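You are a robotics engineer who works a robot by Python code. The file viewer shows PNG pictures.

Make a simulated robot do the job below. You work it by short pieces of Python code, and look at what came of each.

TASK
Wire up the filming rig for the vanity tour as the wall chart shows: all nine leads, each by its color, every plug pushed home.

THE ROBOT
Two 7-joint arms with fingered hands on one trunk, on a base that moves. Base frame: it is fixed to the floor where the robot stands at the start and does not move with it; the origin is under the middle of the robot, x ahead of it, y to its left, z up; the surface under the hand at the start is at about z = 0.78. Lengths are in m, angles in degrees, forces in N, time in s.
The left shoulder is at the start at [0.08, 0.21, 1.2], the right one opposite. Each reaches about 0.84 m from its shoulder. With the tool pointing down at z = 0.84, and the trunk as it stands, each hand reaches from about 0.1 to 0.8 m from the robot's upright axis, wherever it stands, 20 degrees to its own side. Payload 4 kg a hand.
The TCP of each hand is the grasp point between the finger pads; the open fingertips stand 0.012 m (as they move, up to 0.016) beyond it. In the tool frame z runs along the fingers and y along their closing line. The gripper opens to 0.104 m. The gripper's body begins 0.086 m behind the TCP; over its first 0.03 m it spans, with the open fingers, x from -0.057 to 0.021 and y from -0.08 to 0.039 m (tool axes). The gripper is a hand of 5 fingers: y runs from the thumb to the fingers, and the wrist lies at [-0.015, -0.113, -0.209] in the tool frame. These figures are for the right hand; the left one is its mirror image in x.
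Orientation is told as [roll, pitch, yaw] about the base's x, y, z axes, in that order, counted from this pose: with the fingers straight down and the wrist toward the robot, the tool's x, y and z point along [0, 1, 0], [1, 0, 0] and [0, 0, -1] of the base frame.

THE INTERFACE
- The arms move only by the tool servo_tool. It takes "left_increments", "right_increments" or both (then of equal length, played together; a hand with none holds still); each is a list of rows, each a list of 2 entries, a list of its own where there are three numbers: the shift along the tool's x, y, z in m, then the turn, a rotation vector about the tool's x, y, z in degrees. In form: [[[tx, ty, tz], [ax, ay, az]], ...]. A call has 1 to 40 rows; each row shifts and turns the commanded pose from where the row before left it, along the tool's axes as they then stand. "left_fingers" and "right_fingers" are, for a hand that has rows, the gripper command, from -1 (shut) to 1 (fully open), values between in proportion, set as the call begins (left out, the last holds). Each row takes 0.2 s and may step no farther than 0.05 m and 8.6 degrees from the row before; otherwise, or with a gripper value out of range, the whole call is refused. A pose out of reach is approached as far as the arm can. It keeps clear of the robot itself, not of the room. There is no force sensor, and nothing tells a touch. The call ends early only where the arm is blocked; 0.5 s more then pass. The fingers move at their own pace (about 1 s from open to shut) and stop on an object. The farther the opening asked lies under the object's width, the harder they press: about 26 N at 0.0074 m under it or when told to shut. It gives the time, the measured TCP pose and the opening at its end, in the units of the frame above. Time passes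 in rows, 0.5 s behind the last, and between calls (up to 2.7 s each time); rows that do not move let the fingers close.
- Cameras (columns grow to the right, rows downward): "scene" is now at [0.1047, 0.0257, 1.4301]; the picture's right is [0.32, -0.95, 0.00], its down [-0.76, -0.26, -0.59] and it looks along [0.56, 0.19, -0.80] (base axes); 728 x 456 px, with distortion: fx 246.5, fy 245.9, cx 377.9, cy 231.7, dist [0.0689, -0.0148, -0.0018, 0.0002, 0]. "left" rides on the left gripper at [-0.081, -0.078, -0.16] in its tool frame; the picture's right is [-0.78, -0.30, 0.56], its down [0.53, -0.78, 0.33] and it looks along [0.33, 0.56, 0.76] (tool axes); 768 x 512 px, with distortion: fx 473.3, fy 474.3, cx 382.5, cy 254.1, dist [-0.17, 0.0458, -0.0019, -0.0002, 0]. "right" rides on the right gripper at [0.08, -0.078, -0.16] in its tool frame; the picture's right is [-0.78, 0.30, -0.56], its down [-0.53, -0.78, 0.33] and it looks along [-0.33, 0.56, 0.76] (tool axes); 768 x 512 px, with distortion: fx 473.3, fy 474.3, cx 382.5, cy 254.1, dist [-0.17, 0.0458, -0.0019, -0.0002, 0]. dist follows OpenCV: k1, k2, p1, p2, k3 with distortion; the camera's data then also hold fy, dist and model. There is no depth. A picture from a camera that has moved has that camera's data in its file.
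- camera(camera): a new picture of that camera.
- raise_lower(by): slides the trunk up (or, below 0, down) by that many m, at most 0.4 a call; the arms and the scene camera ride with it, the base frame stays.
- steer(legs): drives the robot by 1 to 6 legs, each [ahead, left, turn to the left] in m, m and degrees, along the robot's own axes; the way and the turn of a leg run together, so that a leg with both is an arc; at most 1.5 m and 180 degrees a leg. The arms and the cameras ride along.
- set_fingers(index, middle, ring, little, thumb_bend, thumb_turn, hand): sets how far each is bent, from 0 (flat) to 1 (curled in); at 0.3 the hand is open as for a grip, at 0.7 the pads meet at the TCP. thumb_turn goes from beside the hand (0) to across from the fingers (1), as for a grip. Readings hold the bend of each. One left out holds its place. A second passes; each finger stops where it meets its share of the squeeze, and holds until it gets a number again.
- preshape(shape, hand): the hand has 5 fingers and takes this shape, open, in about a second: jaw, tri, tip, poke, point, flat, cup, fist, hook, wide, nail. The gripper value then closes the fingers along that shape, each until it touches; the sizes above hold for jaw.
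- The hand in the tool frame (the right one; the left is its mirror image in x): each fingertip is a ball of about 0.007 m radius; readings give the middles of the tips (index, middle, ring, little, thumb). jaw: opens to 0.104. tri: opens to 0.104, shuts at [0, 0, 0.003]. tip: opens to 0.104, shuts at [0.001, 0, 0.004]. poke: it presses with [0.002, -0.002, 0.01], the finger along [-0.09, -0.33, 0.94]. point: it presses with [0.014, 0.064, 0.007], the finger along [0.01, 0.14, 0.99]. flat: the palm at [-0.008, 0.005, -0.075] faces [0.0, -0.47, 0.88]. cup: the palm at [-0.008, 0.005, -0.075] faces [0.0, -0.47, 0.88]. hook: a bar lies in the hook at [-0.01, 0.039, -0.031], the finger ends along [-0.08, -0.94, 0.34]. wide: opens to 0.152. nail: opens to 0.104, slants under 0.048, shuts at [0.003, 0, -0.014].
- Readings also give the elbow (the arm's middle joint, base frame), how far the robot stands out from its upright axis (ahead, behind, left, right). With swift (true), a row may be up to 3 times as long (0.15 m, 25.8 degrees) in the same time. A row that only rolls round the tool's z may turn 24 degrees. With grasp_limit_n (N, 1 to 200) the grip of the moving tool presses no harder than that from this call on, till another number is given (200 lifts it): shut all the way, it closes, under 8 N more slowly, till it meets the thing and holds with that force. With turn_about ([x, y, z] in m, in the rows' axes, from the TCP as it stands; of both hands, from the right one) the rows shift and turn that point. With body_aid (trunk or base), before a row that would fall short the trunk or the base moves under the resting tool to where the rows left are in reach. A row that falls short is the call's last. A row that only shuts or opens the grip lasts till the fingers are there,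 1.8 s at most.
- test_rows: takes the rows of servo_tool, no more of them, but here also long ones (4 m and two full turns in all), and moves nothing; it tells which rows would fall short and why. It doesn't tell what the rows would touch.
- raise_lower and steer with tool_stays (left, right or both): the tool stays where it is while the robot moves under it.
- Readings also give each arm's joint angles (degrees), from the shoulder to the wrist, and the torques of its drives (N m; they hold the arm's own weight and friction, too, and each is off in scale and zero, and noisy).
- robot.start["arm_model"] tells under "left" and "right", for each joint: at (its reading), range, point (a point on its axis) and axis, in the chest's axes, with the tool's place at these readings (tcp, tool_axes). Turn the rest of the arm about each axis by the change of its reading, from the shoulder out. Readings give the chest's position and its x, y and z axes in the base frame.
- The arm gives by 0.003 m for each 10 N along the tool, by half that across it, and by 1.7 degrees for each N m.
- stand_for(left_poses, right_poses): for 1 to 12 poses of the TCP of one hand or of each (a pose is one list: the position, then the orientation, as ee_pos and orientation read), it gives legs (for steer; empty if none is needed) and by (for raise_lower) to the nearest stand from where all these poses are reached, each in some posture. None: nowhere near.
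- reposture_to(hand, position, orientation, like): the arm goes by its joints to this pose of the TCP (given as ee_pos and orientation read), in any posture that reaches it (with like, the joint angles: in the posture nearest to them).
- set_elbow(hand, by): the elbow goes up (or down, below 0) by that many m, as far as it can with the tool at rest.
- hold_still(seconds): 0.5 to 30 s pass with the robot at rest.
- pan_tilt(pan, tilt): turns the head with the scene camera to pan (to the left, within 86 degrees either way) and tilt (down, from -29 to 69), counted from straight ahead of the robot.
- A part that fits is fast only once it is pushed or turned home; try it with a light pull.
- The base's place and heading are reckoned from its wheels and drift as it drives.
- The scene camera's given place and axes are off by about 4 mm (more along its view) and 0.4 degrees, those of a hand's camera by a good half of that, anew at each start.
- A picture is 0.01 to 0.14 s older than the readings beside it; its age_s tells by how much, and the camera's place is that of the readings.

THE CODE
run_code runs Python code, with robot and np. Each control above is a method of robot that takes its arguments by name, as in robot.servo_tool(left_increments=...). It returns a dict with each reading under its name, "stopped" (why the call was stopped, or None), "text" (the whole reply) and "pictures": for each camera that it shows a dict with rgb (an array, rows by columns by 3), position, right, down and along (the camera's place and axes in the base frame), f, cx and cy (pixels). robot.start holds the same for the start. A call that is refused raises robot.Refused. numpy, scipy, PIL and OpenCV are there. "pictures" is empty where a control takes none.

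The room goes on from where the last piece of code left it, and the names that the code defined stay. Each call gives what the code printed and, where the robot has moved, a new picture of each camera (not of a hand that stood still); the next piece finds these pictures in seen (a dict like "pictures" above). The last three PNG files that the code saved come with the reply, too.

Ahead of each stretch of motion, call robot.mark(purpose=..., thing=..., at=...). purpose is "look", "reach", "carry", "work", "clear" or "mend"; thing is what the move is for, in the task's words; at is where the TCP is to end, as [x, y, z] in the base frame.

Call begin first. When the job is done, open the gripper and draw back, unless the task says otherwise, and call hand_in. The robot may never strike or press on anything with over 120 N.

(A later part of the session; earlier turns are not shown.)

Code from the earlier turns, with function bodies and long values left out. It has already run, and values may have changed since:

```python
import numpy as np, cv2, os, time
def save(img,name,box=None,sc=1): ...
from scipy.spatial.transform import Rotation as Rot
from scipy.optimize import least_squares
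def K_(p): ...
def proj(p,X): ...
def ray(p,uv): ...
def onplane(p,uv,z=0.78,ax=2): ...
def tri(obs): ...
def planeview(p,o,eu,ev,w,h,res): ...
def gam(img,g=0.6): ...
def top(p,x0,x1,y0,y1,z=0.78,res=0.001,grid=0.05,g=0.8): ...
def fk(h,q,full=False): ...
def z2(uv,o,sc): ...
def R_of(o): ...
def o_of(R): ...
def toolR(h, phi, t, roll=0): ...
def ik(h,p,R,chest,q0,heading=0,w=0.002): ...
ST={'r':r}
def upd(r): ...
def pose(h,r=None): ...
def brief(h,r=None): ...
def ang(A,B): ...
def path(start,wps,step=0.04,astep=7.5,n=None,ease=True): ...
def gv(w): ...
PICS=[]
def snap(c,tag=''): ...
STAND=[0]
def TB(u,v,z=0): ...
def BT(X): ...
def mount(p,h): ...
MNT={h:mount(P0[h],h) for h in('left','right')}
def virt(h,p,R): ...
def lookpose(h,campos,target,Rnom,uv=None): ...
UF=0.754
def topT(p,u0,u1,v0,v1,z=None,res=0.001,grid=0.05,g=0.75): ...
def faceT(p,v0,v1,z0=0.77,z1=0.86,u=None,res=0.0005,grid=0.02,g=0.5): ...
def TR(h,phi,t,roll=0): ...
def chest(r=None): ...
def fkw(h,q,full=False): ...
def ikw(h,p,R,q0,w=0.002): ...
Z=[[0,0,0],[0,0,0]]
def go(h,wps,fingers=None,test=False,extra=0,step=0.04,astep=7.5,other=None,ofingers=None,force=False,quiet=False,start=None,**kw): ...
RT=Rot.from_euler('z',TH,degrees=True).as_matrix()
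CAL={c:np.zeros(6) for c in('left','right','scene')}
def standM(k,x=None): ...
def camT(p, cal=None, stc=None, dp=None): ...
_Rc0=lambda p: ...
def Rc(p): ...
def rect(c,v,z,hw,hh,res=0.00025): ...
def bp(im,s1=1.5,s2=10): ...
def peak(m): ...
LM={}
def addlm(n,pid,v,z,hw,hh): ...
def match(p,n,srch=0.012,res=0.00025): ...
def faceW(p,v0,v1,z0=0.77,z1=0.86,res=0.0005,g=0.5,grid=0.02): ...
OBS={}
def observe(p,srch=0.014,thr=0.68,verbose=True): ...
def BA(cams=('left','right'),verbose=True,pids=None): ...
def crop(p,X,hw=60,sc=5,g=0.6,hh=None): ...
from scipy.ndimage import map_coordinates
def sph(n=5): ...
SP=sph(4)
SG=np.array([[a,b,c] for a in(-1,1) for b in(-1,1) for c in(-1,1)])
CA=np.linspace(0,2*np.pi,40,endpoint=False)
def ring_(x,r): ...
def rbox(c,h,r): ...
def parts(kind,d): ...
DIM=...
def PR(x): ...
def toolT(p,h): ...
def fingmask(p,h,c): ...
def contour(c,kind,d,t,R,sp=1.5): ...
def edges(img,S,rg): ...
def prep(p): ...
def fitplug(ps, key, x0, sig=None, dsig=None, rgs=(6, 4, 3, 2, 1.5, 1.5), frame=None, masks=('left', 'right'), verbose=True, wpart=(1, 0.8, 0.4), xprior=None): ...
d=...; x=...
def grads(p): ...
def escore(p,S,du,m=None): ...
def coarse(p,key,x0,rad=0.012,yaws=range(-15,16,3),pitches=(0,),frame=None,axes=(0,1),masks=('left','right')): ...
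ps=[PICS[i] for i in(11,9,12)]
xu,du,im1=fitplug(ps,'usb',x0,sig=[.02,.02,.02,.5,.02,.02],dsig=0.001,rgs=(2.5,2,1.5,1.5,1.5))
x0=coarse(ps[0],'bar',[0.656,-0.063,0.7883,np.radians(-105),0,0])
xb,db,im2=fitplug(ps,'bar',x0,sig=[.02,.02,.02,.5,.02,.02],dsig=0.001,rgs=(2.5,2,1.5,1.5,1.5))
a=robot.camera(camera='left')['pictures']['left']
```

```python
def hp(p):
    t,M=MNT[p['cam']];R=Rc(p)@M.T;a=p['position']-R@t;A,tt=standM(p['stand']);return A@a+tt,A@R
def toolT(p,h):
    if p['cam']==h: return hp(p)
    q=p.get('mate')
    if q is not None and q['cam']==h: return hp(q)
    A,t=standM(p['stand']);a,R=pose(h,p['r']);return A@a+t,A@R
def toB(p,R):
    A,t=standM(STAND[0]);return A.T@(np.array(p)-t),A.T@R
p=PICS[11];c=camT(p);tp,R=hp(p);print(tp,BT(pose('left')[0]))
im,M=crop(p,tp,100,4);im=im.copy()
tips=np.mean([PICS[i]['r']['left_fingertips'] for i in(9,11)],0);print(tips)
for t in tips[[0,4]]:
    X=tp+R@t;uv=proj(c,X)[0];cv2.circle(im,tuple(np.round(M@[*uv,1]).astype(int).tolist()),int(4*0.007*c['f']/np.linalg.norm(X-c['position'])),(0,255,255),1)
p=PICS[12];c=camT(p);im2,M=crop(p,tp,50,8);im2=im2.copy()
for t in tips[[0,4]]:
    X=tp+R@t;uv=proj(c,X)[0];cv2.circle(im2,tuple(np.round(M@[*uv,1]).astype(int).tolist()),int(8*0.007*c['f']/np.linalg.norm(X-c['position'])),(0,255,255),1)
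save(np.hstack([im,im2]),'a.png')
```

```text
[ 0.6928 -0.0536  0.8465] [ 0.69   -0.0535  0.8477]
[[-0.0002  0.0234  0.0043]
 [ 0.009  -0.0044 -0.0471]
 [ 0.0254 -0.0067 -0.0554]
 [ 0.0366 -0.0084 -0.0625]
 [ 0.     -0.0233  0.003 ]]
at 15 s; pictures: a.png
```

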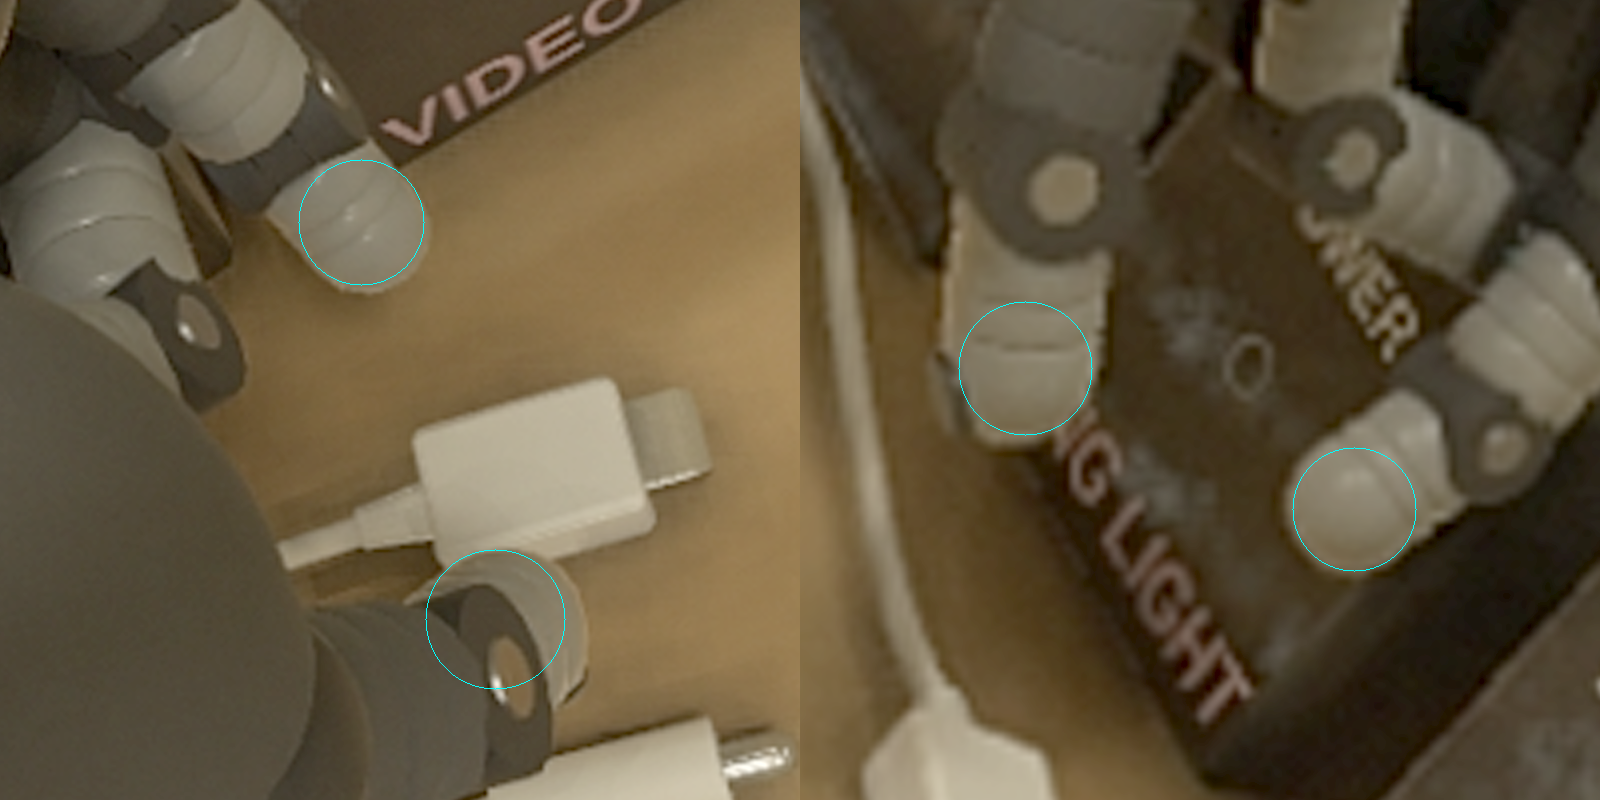

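```python
ZT=0.779
CUR={}
def look(h,tag=''):
    p=snap(h,tag);CUR[h]=p;return p
def both(tag=''):
    a=look('left',tag);b=look('right',tag);a['mate']=b;b['mate']=a;return a,b
def goT(h,wps,other=None,**kw):
    cv=lambda W:[toB(w[0],w[1])+tuple(w[2:]) for w in W]
    p0=robot.camera(camera=h)['pictures'][h];p0=dict(p0,cam=h,stand=STAND[0])
    st=toB(*hp(p0)); 
    o='left' if h=='right' else 'right'
    rows=path(st,cv(wps),kw.pop('step',0.04),kw.pop('astep',7.5));a={}
    if other:
        so=pose(o);ro=path(so,cv(other));n=max(len(ro),len(rows))
        rows=path(st,cv(wps),n=n);ro=path(so,cv(other),n=n);n=max(len(ro),len(rows))
        rows+=[Z]*(n-len(rows));ro+=[Z]*(n-len(ro));a[o+'_increments']=ro
    a[h+'_increments']=rows
    tx=robot.test_rows(**a)['text']
    if kw.pop('test',False): print(len(rows),tx[:500]);return
    if 'every row is in reach' not in tx and not kw.pop('force',False): raise RuntimeError('test failed: '+tx[:600])
    kw.pop('force',0)
    f=kw.pop('fingers',None);of=kw.pop('ofingers',None);tag=kw.pop('tag','')
    if f is not None:a[h+'_fingers']=f
    if of is not None:a[o+'_fingers']=of
    r=upd(robot.servo_tool(**a,**kw));both(tag)
    p,R=hp(CUR[h])
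    print('[%s %d] rows'%(h,CUR[h]['id']),len(rows),'err mm',((p-wps[-1][0])*1000).round(1),'deg',round(ang(R,wps[-1][1]),2),'at',p.round(4),'w',r[h+'_width'],'q',np.round(r[h+'_joint angles']).astype(int).tolist(),'elb',BT(r[h+'_elbow']).round(2),'t',r['clock'])
    return r
def grasp_pose(h,x,t=20,back=0.015,roll=0,dyaw=0,dz=0):
    d=np.array([np.cos(x[3]),np.sin(x[3]),0]);P=x[:3]-back*d;P[2]=ZT+0.0075+dz
    R=toolR(h,np.degrees(x[3])+dyaw,t,roll);return P-R@[0,0,0.0037],R
UP=np.array([0,0,1.])
g,R=grasp_pose('left',xu,roll=1.5,dyaw=2.5);print(g)
robot.mark(purpose="reach",thing="white lead, flat plug",at=toB(g,R)[0].tolist())
r=goT('left',[(g+0.022*UP+[-0.001,0,0],R,0.02),(g,R,0.012)],fingers=gv(0.029),tag='at')
print(r['left_fingertips'])
a,b=CUR['left'],CUR['right']
x,d,im=fitplug([a,b],'usb',xu,sig=[.01,.01,.002,.3,.02,.02],rgs=(3,2,1.5))
save(np.hstack([im,cv2.resize(crop(b,g+[0,0,0.03],70,4)[0],(440,440))]),'a.png')
```

```text
[ 0.7014 -0.0582  0.79  ]
[left 13] rows 5 err mm [0.4 0.4 3.1] deg 0.31 at [ 0.7018 -0.0578  0.7931] w 0.0315 q [-56, 35, 52, 70, -4, -56, -4] elb [0.3  0.08 0.95] t 16.7
[[-0.0011, 0.0221, 0.0037], [0.009, -0.0044, -0.0471], [0.0254, -0.0067, -0.0554], [0.0366, -0.0084, -0.0625], [-0.0013, -0.0228, 0.0023]]
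usb pos [696.9 -73.3 786. ] ypr [-105.4    0.4   -0.3] sd [0.15 0.07 0.29] [0.4 0.7 0.9] med|e| [0.19, 0.23] n [162, 47]
at 17 s; pictures: scene, left, a.png
```

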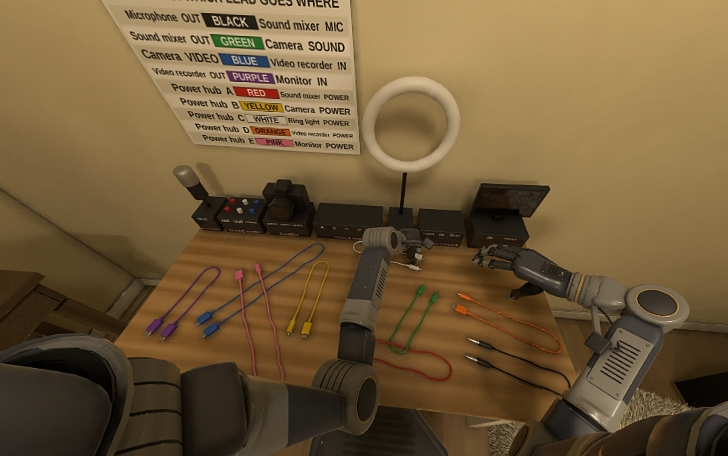

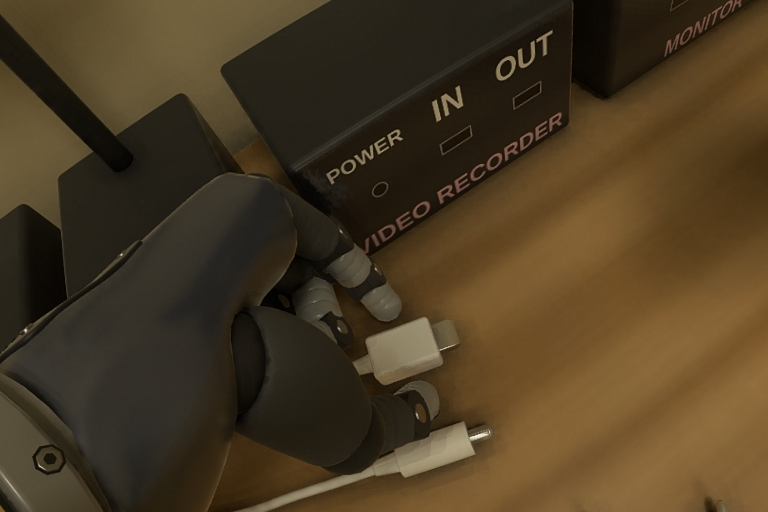

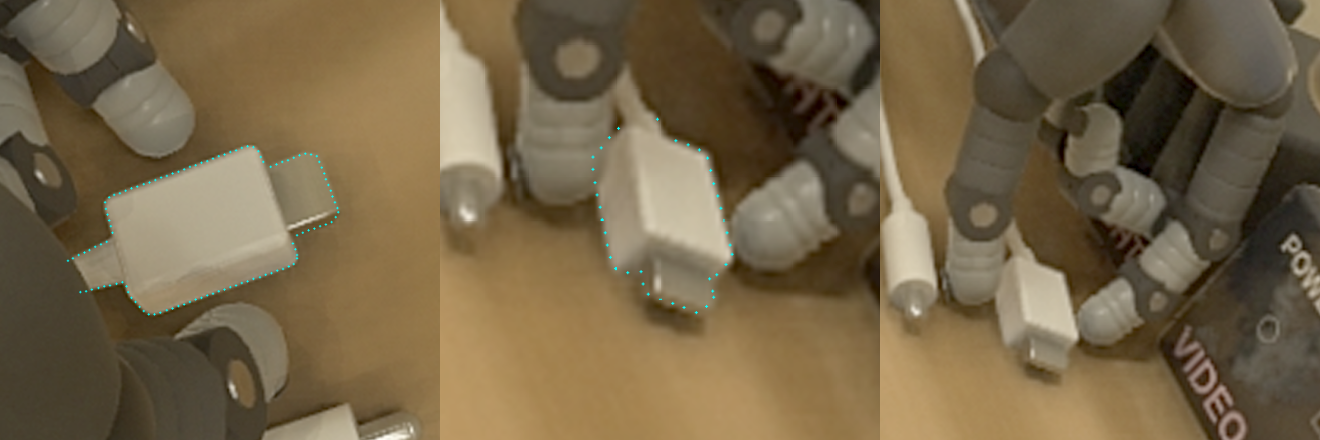

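```python
for i in (9,11,13):
    r=PICS[i]['r'];print(i,r['left_joint torques'],r['left_ee_pos'],r['chest position'],r['trunk travel left (down, up)'],r['left_bend'],r['left_joint angles'])
def jac(h,r=None):
    r=r or ST['r'];c,A=chest(r);p,R,P,X=fk(h,r[h+'_joint angles'],True)
    return np.vstack([(RT.T@A@np.cross(X,p-P).T),RT.T@A@X.T])
print(jac('left'))
p=dict(robot.camera(camera='left')['pictures']['left'],cam='left',stand=1);print(hp(p)[0])
```

```text
9 [0.21, 4.92, -0.82, 4.87, 0.56, 0.88, -0.32] [0.5882, 0.1568, 0.9236] [0.1435, 0.0356, 1.1991] [-0.575, 0.265] [0.57, 0.93, 0.95, 0.96, 0.58, 1.0] [-67.9, 8.7, 71.6, 117.4, 26.4, -76.2, 6.6]
11 [0.12, 11.12, -2.5, 5.14, 0.43, 0.79, -0.29] [0.6916, 0.025, 0.8477] [0.1444, 0.0357, 1.1994] [-0.575, 0.265] [0.57, 0.93, 0.95, 0.96, 0.58, 1.0] [-59.3, 38.0, 52.3, 79.2, -10.8, -65.6, 2.2]
13 [0.25, 10.58, -2.06, 4.58, 0.24, 0.47, -0.32] [0.7024, 0.0225, 0.7933] [0.1443, 0.0358, 1.1995] [-0.575, 0.265] [0.58, 0.93, 0.95, 0.96, 0.58, 1.0] [-55.8, 35.4, 51.6, 69.9, -4.5, -56.0, -4.4]
[[ 0.2873  0.2275  0.0403  0.199  -0.0333  0.213   0.0045]
 [ 0.4738 -0.3356  0.2545  0.1548 -0.1916  0.0082 -0.0319]
 [ 0.001   0.5034 -0.1327  0.3687  0.0934  0.1061  0.0208]
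 [-0.0003 -0.8267 -0.3262 -0.1542 -0.988  -0.1548 -0.5507]
 [-0.002  -0.5627  0.4772 -0.8785  0.1436 -0.9116  0.3998]
 [ 1.     -0.0014  0.816   0.4522 -0.0578  0.381   0.7327]]
[ 0.7018 -0.0578  0.7931]
at 17 s; pictures: none, as the robot has not moved
```

```python
def nudge(h,d,rot=None,n=1,fingers=None,tag='',pre=0,post=0,about=None,**kw):
    # shift d (table frame) and turn rot (rotvec deg, table frame), from the commanded pose
    p0=dict(robot.camera(camera=h)['pictures'][h],cam=h,stand=STAND[0]);p,R=hp(p0)
    R2=R if rot is None else Rot.from_rotvec(np.radians(rot)).as_matrix()@R
    rows=[Z]*pre+path((p,R),[(p+np.array(d),R2)],n=n,ease=False)+[Z]*post
    a={h+'_increments':rows}
    if fingers is not None:a[h+'_fingers']=fingers
    r=upd(robot.servo_tool(**a,**kw));both(tag);q,Q=hp(CUR[h])
    print('[%s %d] moved mm'%(h,CUR[h]['id']),((q-p)*1e3).round(1),'turn',np.degrees(Rot.from_matrix(Q@R.T).as_rotvec()).round(1),'at',q.round(4),'w',r[h+'_width'],'tq',r[h+'_joint torques'],'t',r['clock'])
    return r
def grip(h,val=-1,tag='grip',**kw):
    r=upd(robot.servo_tool(**{h+'_increments':[Z],h+'_fingers':val},**kw));both(tag)
    t=np.array(r[h+'_fingertips'])[[0,4]]*1e3
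    print('[%s %d] w'%(h,CUR[h]['id']),r[h+'_width'],'tips',t.round(1).tolist(),'at',hp(CUR[h])[0].round(4),'tq',r[h+'_joint torques'],'t',r['clock']);return r
nudge('left',[0,0,-0.002])
grip('left')
a,b=CUR['left'],CUR['right']
x,d,im=fitplug([a,b],'usb',x,sig=[.01,.01,.005,.3,.3,.3],rgs=(4,3,2,1.5))
save(np.hstack([im,cv2.resize(crop(b,g+[0,0,0.03],70,4)[0],(440,440))]),'a.png')
```

```text
[left 15] moved mm [-0.2  0.2 -0.2] turn [-0. -0.  0.] at [ 0.7016 -0.0576  0.7929] w 0.032 tq [0.42, 9.25, -1.99, 3.35, 0.08, 0.49, -0.39] t 17.0
[left 17] w 0.0107 tips [[-1.0, 10.7, 4.4], [-2.0, -16.1, 3.1]] at [ 0.7013 -0.0575  0.7926] tq [0.0, 9.58, -1.91, 4.03, 0.08, 0.69, -0.38] t 18.9
usb pos [694.6 -73.  785.7] ypr [-104.4    1.4   -2.1] sd [0.16 0.08 0.28] [0.6 1.  2.7] med|e| [0.3, 0.18] n [102, 27]
at 19 s; pictures: scene, left, a.png
```

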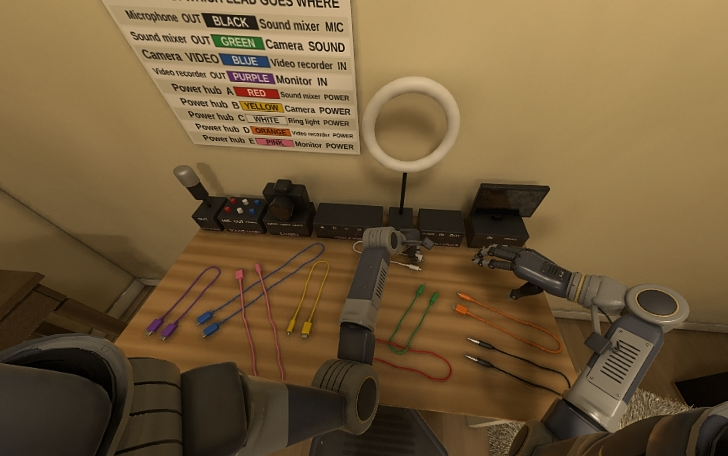

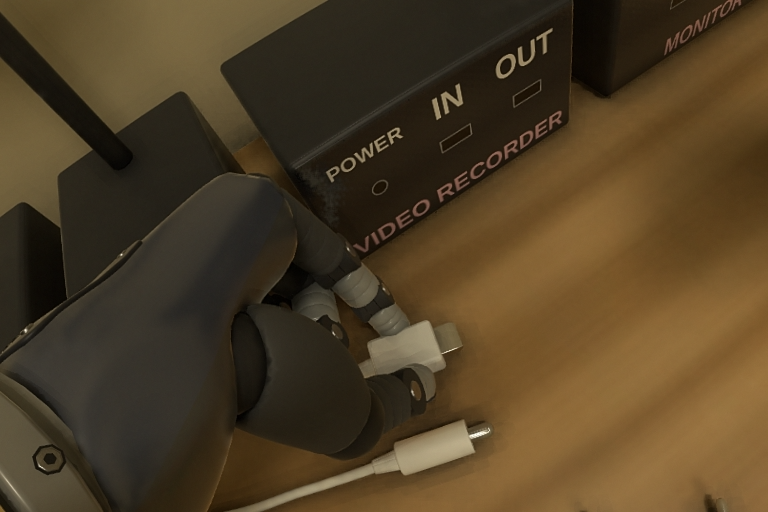

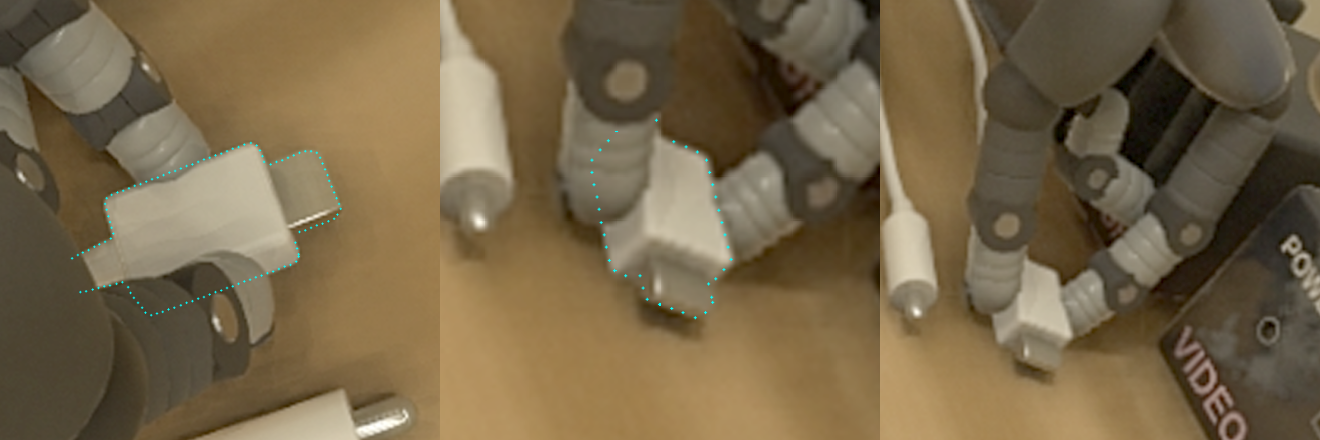

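```python
def inhand(h,x,p=None):
    tp,R=hp(p or CUR[h]);R0=toolR(h,0,TILT[0]);F=R@R0.T   # frame F: origin TCP, x along nominal plug axis
    return np.r_[F.T@(x[:3]-tp),Rot.from_matrix(F.T@PR(x)).as_euler('ZYX')]
TILT=[20]
def hframe(h):
    def f(p):
        tp,R=toolT(p,h);return tp,R@toolR(h,0,TILT[0]).T
    return f
xh=inhand('left',x);print((xh[:3]*1e3).round(1),np.degrees(xh[3:]).round(1))
SOCK={'C':0.1701}
robot.mark(purpose="carry",thing="white lead, flat plug to power hub C",at=toB([0.735,0.17,0.822],np.eye(3))[0].tolist())
p,R=hp(CUR['left'])
r=goT('left',[(p+[0,0,0.016],R,0.008),(p+[-0.012,0.005,0.045],R,0.015)],tag='lift')
a,b=CUR['left'],CUR['right']
xh,d,im=fitplug([a,b],'usb',xh,sig=[.01,.01,.005,.3,.3,.3],rgs=(5,4,3,2,1.5),frame=hframe('left'))
print(r['left_fingertips'],r['left_joint torques'])
save(np.hstack([im,cv2.resize(crop(b,hp(a)[0]+[0,0,0.01],50,5)[0],(440,440))]),'a.png')
```

```text
[16.7 -3.3 -6.7] [-1.4  1.1 -3.7]
[left 19] rows 6 err mm [ 1.  -1.9 -1. ] deg 0.19 at [ 0.6903 -0.0544  0.8366] w 0.0115 q [-58, 36, 52, 78, -6, -64, -3] elb [0.3  0.08 0.95] t 20.5
usb pos [16.8 -3.8 -6.3] ypr [-1.9 -0.4  0.2] sd [0.08 0.13 0.24] [0.5 0.9 1.9] med|e| [0.19, 0.39] n [81, 37]
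[[-0.0013, 0.0116, 0.0039], [0.0085, -0.0021, -0.0589], [0.0239, -0.0045, -0.0658], [0.0371, -0.0052, -0.0711], [-0.0022, -0.0167, 0.0027]] [-0.03, 11.74, -2.81, 4.88, 0.34, 0.63, -0.26]
at 21 s; pictures: scene, left, a.png
```

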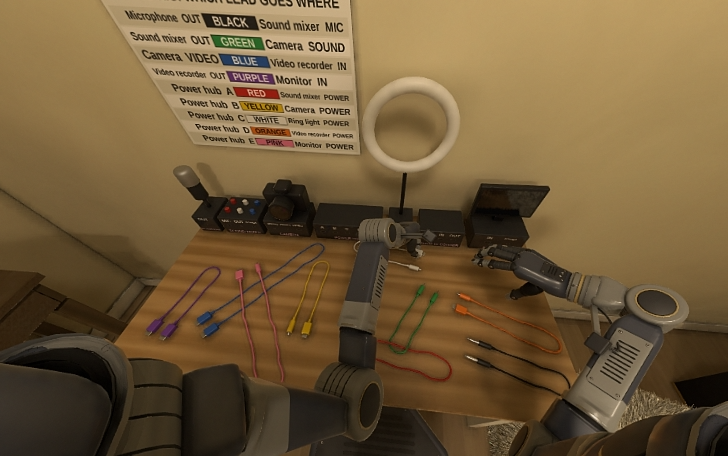

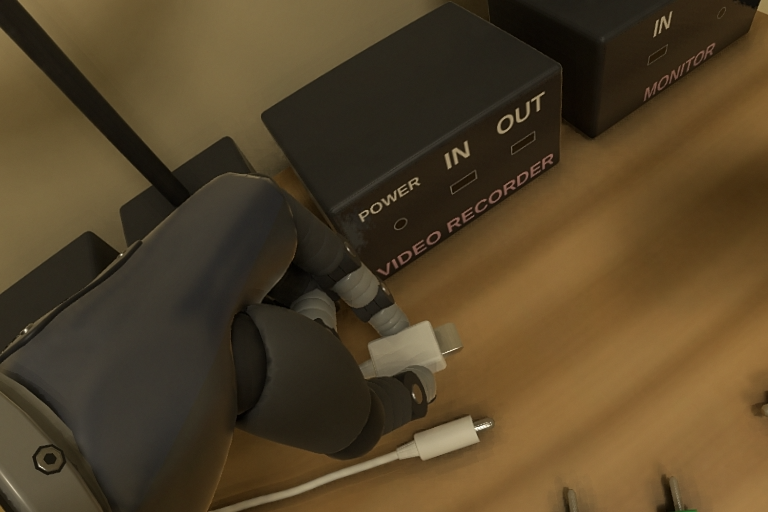

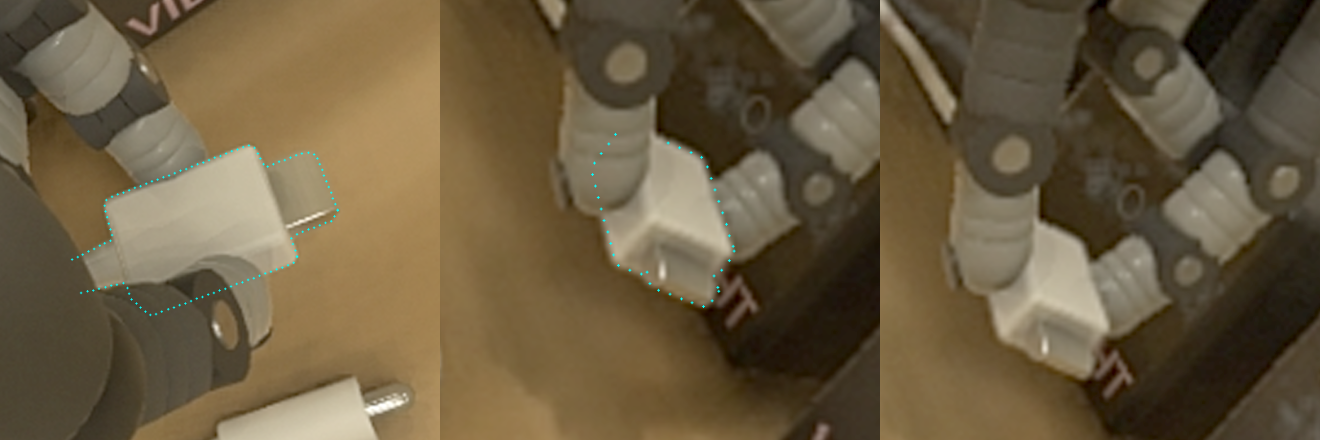

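```python
def tool_for(h,xh,front,ypr=(0,0,0),round_=False):
    # tool pose that puts the held plug's front face centre at 'front' with the given attitude
    Rp=Rot.from_euler('ZYX',ypr,degrees=True).as_matrix();xx=xh.copy()
    if round_: xx[5]=0
    F=Rp@PR(xx).T
    return np.array(front)-F@xx[:3],F@toolR(h,0,TILT[0])
ZS=0.818
xh0=xh.copy();xh0[5]=np.radians(-1)
e=tool_for('left',xh0,[UF-0.009-0.018,0.1701,ZS+0.002])
mid=(np.array([0.675,0.06,0.85]),toolR('left',-48,20))
mid2=(e[0]+[-0.015,-0.015,0.008],toolR('left',-6,20))
r=goT('left',[mid,mid2,e+(0.015,)],step=0.03,tag='pre')
a,b=CUR['left'],CUR['right']
xh,d,im=fitplug([a,b],'usb',xh,sig=[.01,.01,.005,.3,.3,.3],rgs=(5,4,3,2,1.5),frame=hframe('left'))
save(np.hstack([im,cv2.resize(crop(b,hp(a)[0]+[0.02,0,0.0],44,5)[0],(440,440))]),'a.png')
o=observe(a,0.006);o=observe(b,0.006)
```

```text
[left 21] rows 16 err mm [-0.9  0.8 -0.8] deg 0.15 at [0.7092 0.174  0.8256] w 0.0115 q [-57, 47, 64, 68, -81, -78, 102] elb [0.33 0.04 0.99] t 24.1
usb pos [16.7 -4.6 -4.2] ypr [-3.6 -3.3  1.4] sd [0.08 0.32 0.74] [0.8 1.9 2.4] med|e| [0.19, 0.94] n [101, 16]
21 left tA(0.71 -0.2 0.1) tC(0.85 -0.3 -0.6) tD(0.91 -0.6 -0.9) hubH(0.77 -0.5 -2.2)
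22 right tC(0.92 0.3 0.8) tD(0.90 0.4 0.7) tE(0.94 0.4 0.6) hubP(0.76 0.5 0.7) hubH(0.87 0.4 0.6) ringP(0.89 0.4 0.4) ringN(0.93 0.5 0.4) monI(0.90 0.3 0.1) recP(0.92 0.3 0.4) recI(0.98 0.3 0.3) recV(0.97 0.4 0.3) recR(0.82 0.5 0.2)
at 24 s; pictures: scene, left, a.png
```

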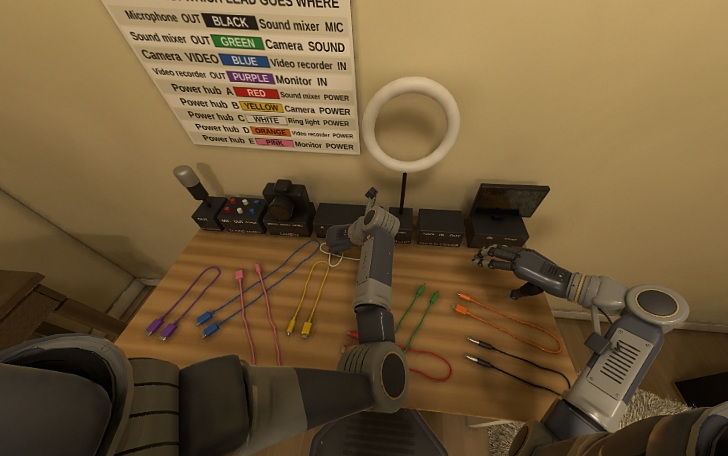

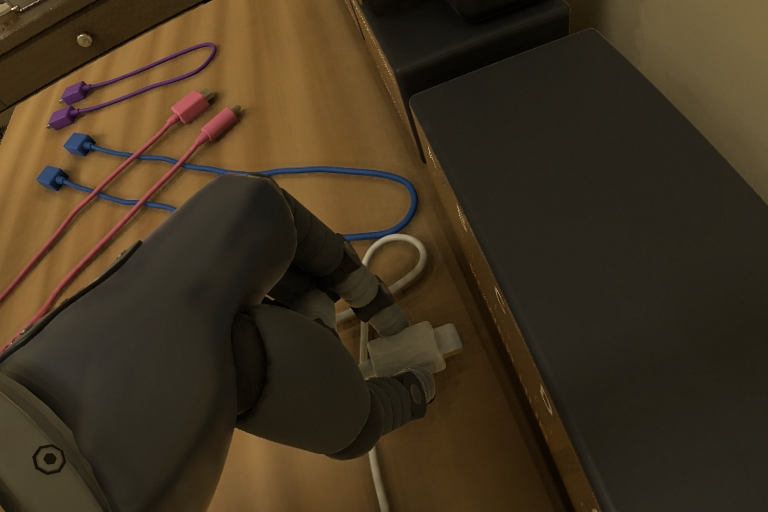

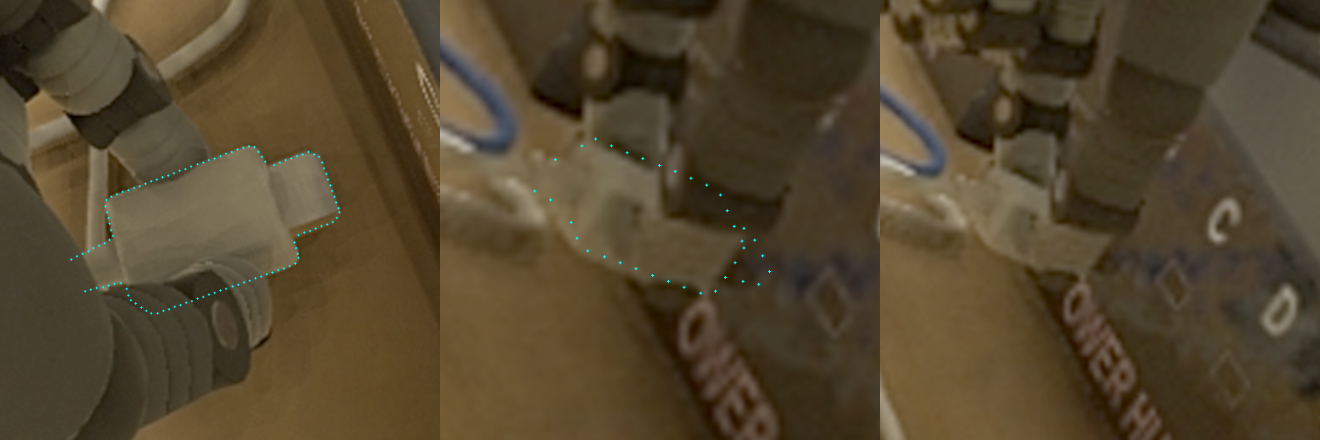

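```python
for i in (13,19): observe(PICS[i],0.005)
OBS[21]={k:v for k,v in OBS[21].items() if k in('tC','tD','tA')}
out=BA();print(out[21],out[22].std(0))
def rimT(kind,res=0.000125):
    hw,hh=0.0115,0.007;w=2*int(hw/res)+1;h=2*int(hh/res)+1
    x,y=np.meshgrid((np.arange(w)-w//2)*res*1e3,(np.arange(h)-h//2)*res*1e3)
    if kind[0]=='r': d=abs(np.hypot(x,y)-kind[1])
    else: d=abs(np.maximum(abs(x)-kind[1],abs(y)-kind[2]))
    return np.exp(-0.5*(d/0.45)**2).astype(np.float32),hw,hh
def sockmatch(p,v,z,kind,srch=0.004,res=0.000125):
    c=camT(p);T,hw,hh=rimT(kind);uv=proj(c,[UF,v,z])[0]
    if not(10<uv[0]<758 and 10<uv[1]<502): return None
    I=bp(rect(c,v,z,hw+srch,hh+srch,res),1.5,10);T=T-cv2.GaussianBlur(T,(0,0),10)
    m=cv2.matchTemplate(I,T,cv2.TM_CCOEFF_NORMED);sc,x,y=peak(m)
    return sc,v-(x-(m.shape[1]-1)/2)*res,z-(y-(m.shape[0]-1)/2)*res
KU,KH,KB=('f',7.0,3.3),('f',8.1,3.5),('r',3.9)
SK={'A':(0.25,KU),'B':(0.21,KU),'C':(0.17,KU),'D':(0.13,KU),'E':(0.09,KU),'ring':(0,KB),'recP':(-0.09,KB),'recI':(-0.13,KH),'recO':(-0.17,KH),'monI':(-0.276,KH),'monP':(-0.336,KB),'camV':(0.331,KH),'camP':(0.371,KB),'camS':(0.411,('r',2.9))}
SOCK={}
def socks(names=None,ids=None,thr=0.55):
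    for n in names or SK:
        v,k=SK[n];o=[(i,)+m for i in (ids or OBS) if OBS.get(i) for m in [sockmatch(PICS[i],v,0.818,k)] if m and m[0]>thr]
        if o:
            o=np.array(o);SOCK[n]=np.array([UF,np.median(o[:,2]),np.median(o[:,3])])
            print(n,(SOCK[n][1:]*1e3).round(2),' '.join('%d(%.2f %.1f %.1f)'%(a[0],a[1],(a[2]-SOCK[n][1])*1e3,(a[3]-SOCK[n][2])*1e3) for a in o))
socks()
ps=[PICS[i] for i in(11,9,12,13)]
xu,_,im=fitplug(ps,'usb',xu,sig=[.02,.02,.02,.5,.01,.01],rgs=(2,1.5,1.5))
for i in (17,19,21):
    xx,_,im=fitplug([PICS[i]],'usb',[0.0168,-0.0036,-0.0065,-0.03,0.005,-0.02],sig=[.005,.005,.0002,.3,.01,.01],rgs=(2,1.5,1.5),frame=hframe('left'))
for i in (17,19):
    xx,_,im=fitplug([PICS[i],PICS[i+1]],'usb',[0.0168,-0.0036,-0.0065,-0.03,0.005,-0.02],sig=[.005,.005,.005,.3,.1,.1],rgs=(2,1.5,1.5),frame=hframe('left'))
```

```text
13 left recP(0.96 0.4 0.2) recI(0.99 0.3 0.1) recO(0.99 0.2 -0.0) recV(0.95 0.5 0.1) recR(0.98 0.4 -0.1)
19 left monI(0.91 -1.0 0.5) monN(0.92 -0.8 0.7) recP(0.98 -1.1 0.3) recI(0.99 -1.1 0.4) recO(0.99 -1.1 0.4) recV(0.99 -1.0 0.3) recR(0.98 -1.1 0.4)
left [-1.42 -2.37  0.49] [-0.049  0.06   0.048] sd [0.45 0.61 0.72] [0.075 0.073 0.06 ]
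right [-0.94  2.63  0.01] [-0.124  0.138 -0.152] sd [0.8  0.76 0.87] [0.079 0.074 0.071]
stand 0 [3.76 0.34] -0.237 sd [0.58 0.59]
stand 1 [3.78 0.28] -0.239 sd [0.32 0.36]
z sd 0.92 rms {1: 0.05, 2: 0.07, 3: 0.05, 5: 0.04, 6: 0.04, 7: 0.04, 9: 0.04, 11: 0.08, 21: 0.12, 22: 0.04, 13: 0.08, 19: 0.1}
[[-0.0665  0.1316]
 [ 0.0125  0.0267]
 [ 0.04   -0.1136]] [0.0336 0.0317]
A [250.38 819.25] 1(0.74 0.0 0.3) 5(0.70 -0.1 0.0) 7(0.67 0.0 -0.0)
B [210.34 819.24] 1(0.73 -0.0 0.1) 5(0.70 -0.1 -0.1) 6(0.57 0.5 0.0) 7(0.67 0.0 -0.0)
C [170.35 819.12] 1(0.72 -0.1 0.0) 5(0.73 -0.2 -0.1) 6(0.63 0.4 0.1) 7(0.70 0.0 -0.1) 22(0.60 0.5 0.1)
D [130.16 818.96] 1(0.68 -0.0 -0.0) 5(0.73 -0.1 -0.0) 6(0.68 0.5 0.3) 7(0.73 0.0 0.0) 22(0.64 0.5 0.3)
E [ 90.29 818.86] 1(0.73 -0.3 -0.0) 2(0.61 0.0 -0.2) 3(0.60 0.1 0.6) 5(0.73 -0.3 -0.0) 6(0.71 0.2 0.3) 7(0.71 -0.3 0.0) 22(0.72 0.3 0.3)
ring [  0.   818.85] 2(0.66 0.0 -0.4) 3(0.64 0.2 0.2) 6(0.65 -0.0 0.2) 7(0.64 -0.1 -0.1) 9(0.69 -0.2 -0.0) 22(0.77 0.3 0.0)
recP [-90.22 818.55] 2(0.57 0.0 -0.6) 3(0.61 0.3 0.3) 6(0.70 0.1 0.2) 9(0.73 -0.4 -0.0) 11(0.81 -0.1 -0.2) 22(0.78 0.3 0.1) 13(0.75 -0.0 0.0) 19(0.76 -0.2 -0.1)
recI [-130.48  818.65] 3(0.66 0.2 0.3) 6(0.78 0.3 0.0) 9(0.68 -0.4 0.0) 11(0.80 0.0 -0.3) 22(0.77 0.3 0.0) 13(0.79 -0.0 -0.1) 19(0.80 -0.1 -0.2)
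recO [-170.81  818.38] 3(0.68 0.4 0.4) 9(0.65 -0.2 0.0) 11(0.80 0.0 -0.1) 13(0.80 -0.1 0.0) 19(0.80 0.0 -0.0)
monI [-276.46  818.25] 6(0.77 0.5 0.2) 9(0.61 -0.2 0.0) 11(0.74 -0.1 -0.2) 22(0.78 0.6 0.2) 19(0.75 0.0 -0.0)
monP [-337.22  817.98] 11(0.62 0.0 0.0)
camV [330.45 819.47] 1(0.55 -0.0 0.2) 5(0.66 0.0 -0.2)
camP [370.76 819.23] 5(0.62 0.0 0.0)
camS [410.42 819.48] 5(0.57 0.0 0.0)
usb pos [697.2 -73.8 786. ] ypr [-105.5    0.3    0. ] sd [0.09 0.05 0.16] [0.3 0.4 0.5] med|e| [0.33, 0.19, 0.09, 0.2] n [117, 101, 62, 170]
usb pos [17.  -3.2 -6.4] ypr [-1.9  0.4 -1.1] sd [0.08 0.12 0.19] [0.4 0.6 0.6] med|e| [0.25] n [93]
usb pos [16.2 -3.7 -6.5] ypr [-1.5  0.3 -1.1] sd [0.08 0.12 0.19] [0.4 0.6 0.6] med|e| [0.18] n [78]
usb pos [17.  -3.5 -6.4] ypr [-1.9  0.4 -1.2] sd [0.06 0.12 0.19] [0.4 0.5 0.6] med|e| [0.32] n [99]
usb pos [17.  -3.1 -6.4] ypr [-1.6  0.9 -3.2] sd [0.08 0.15 0.28] [0.5 1.  2.4] med|e| [0.24, 0.2] n [99, 26]
usb pos [16.2 -3.7 -6.4] ypr [-1.6  0.3 -0.2] sd [0.07 0.13 0.21] [0.5 0.8 1.8] med|e| [0.17, 0.16] n [79, 37]
at 24 s; pictures: none, as the robot has not moved
```

```python
def hp(p):
    c=camT(p);t,M=MNT[p['cam']];cal=CAL[p['cam']]
    t2=t+M@cal[:3];M2=M@Rot.from_rotvec(cal[3:]).as_matrix()
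    R=Rc(c)@M2.T;return c['position']-R@t2,R
def relocal(p,srch=0.005,thr=0.7,verbose=True,sp=(0.0006,0.08)):
    # refine this picture's pose from the labels it sees
    p['dp']=np.zeros(6);o=observe(p,srch,thr,verbose=False)
    if not o: 
        if verbose: print('pic',p['id'],'no labels')
        return 0
    L=np.array([[UF,LM[n]['v'],LM[n]['z']] for n in o]);uv=np.array([m[1] for m in o.values()]);s_=np.r_[[sp[0]]*3,[np.radians(sp[1])]*3]
    def f(x):
        e=(proj(camT(p,dp=x),L)-uv)/0.25;return np.r_[(e/(1+(e**2).sum(1,keepdims=True)/9)**0.45).ravel(),x/s_]
    p0=camT(p)['position'];x=least_squares(f,np.zeros(6),x_scale=0.001).x;p['dp']=x
    e=np.linalg.norm(proj(camT(p),L)-uv,axis=1);OBS[p['id']]={n:m[1] for (n,m),a in zip(o.items(),e) if a<0.8}
    if verbose: print('pic',p['id'],p['cam'],'labels',len(o),'shift mm',((camT(p)['position']-p0)*1e3).round(1),'rot',np.degrees(x[3:]).round(2),'res',dict(zip(o,e.round(1).tolist())) if len(o)<5 or e.max()>0.8 else e.max().round(2))
    return len(o)
def plugworld(h,xh,p=None):
    t,F=hframe(h)(p or CUR[h]);R=F@PR(xh);return t+F@xh[:3],R
def report(h,xh,key,sock,p=None):
    f,R=plugworld(h,xh,p);pl=DIM[key][1][4 if DIM[key][0]=='flat' else 2];tip=f+R[:,0]*pl
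    ypr=Rot.from_matrix(R).as_euler('ZYX',degrees=True)
    print('tip-socket mm',((tip-SOCK[sock])*1e3).round(1),'front gap',round((UF-f[0])*1e3,1),'ypr',ypr.round(1));return tip-SOCK[sock],ypr
for i in (17,19,21):
    xx,_,im=fitplug([PICS[i]],'usb',[0.0168,-0.0036,-0.0064,-0.03,0.005,-0.02],sig=[.005,.005,.0002,.3,.01,.01],rgs=(2,1.5,1.5),frame=hframe('left'))
xh=xx;report('left',xh,'usb','C')
def align(h,xh,key,sock,gap,n=2,tag='near',doit=True,dvz=(0,0)):
    pl=DIM[key][1][4 if DIM[key][0]=='flat' else 2]
    e=tool_for(h,xh,SOCK[sock]+[-pl-gap,dvz[0],dvz[1]],round_=DIM[key][0]=='round');p,R=hp(CUR[h])
    rot=np.degrees(Rot.from_matrix(e[1]@R.T).as_rotvec())
    print('align by mm',((e[0]-p)*1e3).round(1),'rot',rot.round(1))
    if doit: return nudge(h,e[0]-p,rot,n=n,tag=tag)
robot.mark(purpose="work",thing="white lead, flat plug into power hub C",at=toB(SOCK['C']+[-0.017,0.003,0.006],np.eye(3))[0].tolist())
align('left',xh,'usb','C',0.003,n=3)
a,b=CUR['left'],CUR['right'];relocal(a);relocal(b)
xx,_,im=fitplug([a],'usb',xh,sig=[.005,.005,.0002,.3,.01,.01],rgs=(2,1.5,1.5),frame=hframe('left'))
report('left',xx,'usb','C')
def overlay(p,key,f,R,sock,hw=None,size=560,g=0.5):
    c=camT(p);kind,d=DIM[key];cen=f+R[:,0]*0.002
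    hw=hw or int(0.03*c['f']/np.linalg.norm(cen-c['position']))+4;sc=max(2,int(round(size/2/hw)))
    im,M=crop(p,cen,hw,sc,g);im=im.copy();pt=lambda q:tuple(np.round(M@[q[0],q[1],1]).astype(int).tolist())
    for q in contour(c,kind,d,f,R,3)[:,4:6]: cv2.circle(im,pt(q),1,(0,255,255),-1)
    if sock: cv2.drawMarker(im,pt(proj(c,SOCK[sock])[0]),(255,0,255),0,8,1)
    return cv2.resize(im,(size,size),interpolation=cv2.INTER_AREA)
f,R=plugworld('left',xx)
save(np.hstack([overlay(a,'usb',f,R,'C'),overlay(b,'usb',f,R,'C')]),'a.png')
```

```text
usb pos [17.  -3.2 -6.3] ypr [-1.9  0.4 -1.1] sd [0.08 0.12 0.19] [0.4 0.6 0.6] med|e| [0.24] n [92]
usb pos [17.1 -3.4 -6.4] ypr [-1.5  0.3 -1.1] sd [0.07 0.11 0.19] [0.4 0.6 0.6] med|e| [0.18] n [79]
usb pos [17.  -3.4 -6.3] ypr [-1.9  0.4 -1.2] sd [0.06 0.12 0.2 ] [0.4 0.5 0.6] med|e| [0.33] n [98]
tip-socket mm [-18.8   1.4  -0.3] front gap 27.8 ypr [ 0.1  0.8 -0. ]
align by mm [15.7 -1.4 -0.1] rot [ 0.  -0.8 -0.1]
[left 23] moved mm [18.  -1.3 -0.2] turn [ 0.1 -0.4 -0. ] at [0.7271 0.1732 0.8253] w 0.0115 tq [0.38, 12.28, -3.64, 3.95, -0.9, 0.24, -0.3] t 25.3
pic 23 no labels
pic 24 right labels 12 shift mm [ 0.1 -0.1 -0. ] rot [-0.03 -0.01 -0.04] res 0.08
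usb pos [17.2 -3.4 -6.2] ypr [-0.8  0.4 -1.2] sd [0.09 0.12 0.19] [0.4 0.6 0.6] med|e| [0.29] n [94]
tip-socket mm [-0.6  0.3 -0.1] front gap 9.6 ypr [1.1 0.4 0. ]
at 25 s; pictures: scene, left, a.png
```

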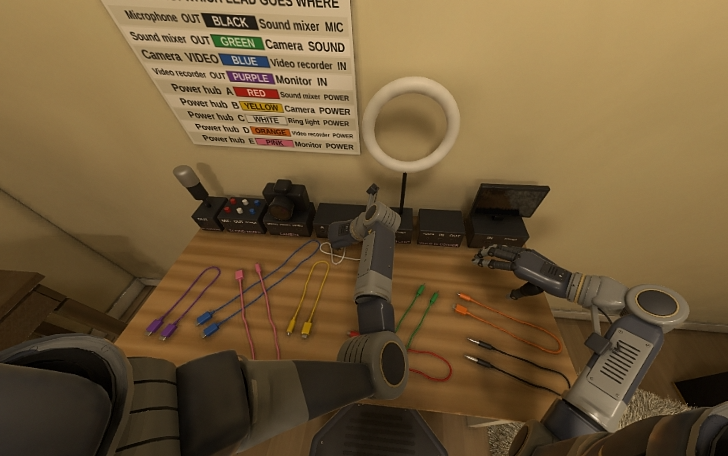

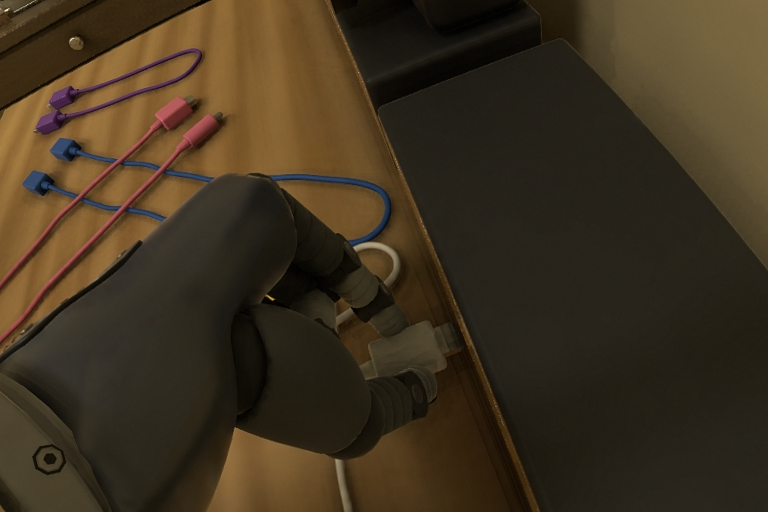

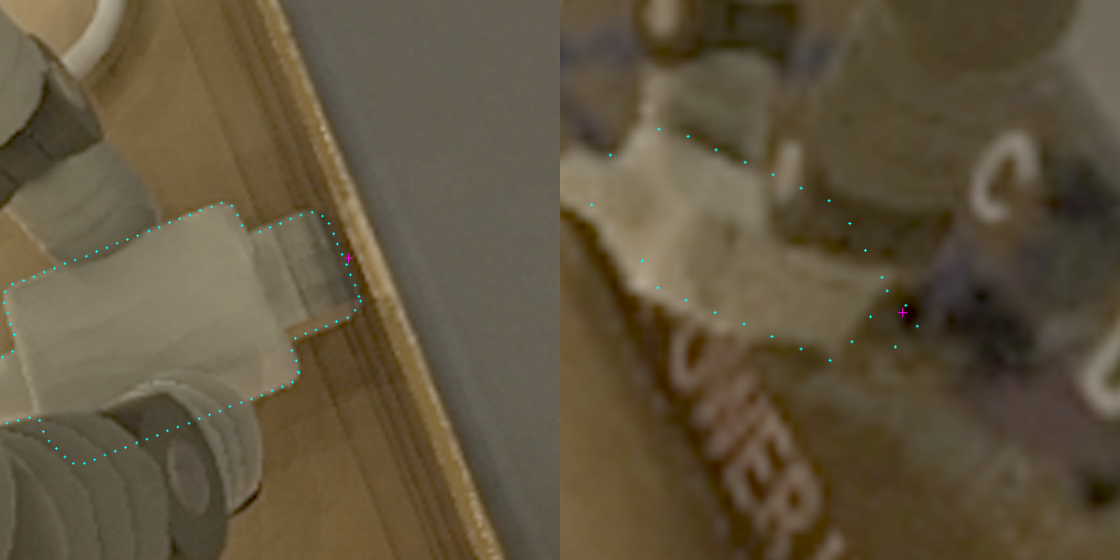

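```python
nudge('left',[0.0126,-0.0003,0],n=5,tag='push')
a,b=CUR['left'],CUR['right'];relocal(b)
print(ST['r']['left_fingertips'][0],ST['r']['left_fingertips'][4])
x2,_,im=fitplug([a],'usb',xx,sig=[.005,.005,.0002,.3,.03,.01],rgs=(4,3,2,1.5),frame=hframe('left'),wpart=(1,0,0.4))
report('left',x2,'usb','C')
f,R=plugworld('left',x2)
save(np.hstack([overlay(a,'usb',f,R,'C'),overlay(b,'usb',f,R,'C')]),'a.png')
```

```text
[left 25] moved mm [7.5 1.8 1.7] turn [-0.2  0.1 -0.1] at [0.7345 0.175  0.8272] w 0.0099 tq [0.29, 14.5, -5.08, 3.06, -0.55, 2.08, 0.02] t 27.0
pic 26 right labels 13 shift mm [ 0.   0.6 -0.2] rot [ 0.02 -0.05 -0.04] res 0.11
[-0.0012, 0.0111, 0.004] [0.002, -0.0156, 0.0032]
usb pos [18.9 -4.8 -6.2] ypr [-4.7  0.5 -1.2] sd [0.1  0.16 0.2 ] [0.9 1.5 0.6] med|e| [0.13] n [34]
tip-socket mm [8.6 0.1 1.7] front gap 0.4 ypr [-2.9  0.6 -0.1]
at 27 s; pictures: scene, left, a.png
```

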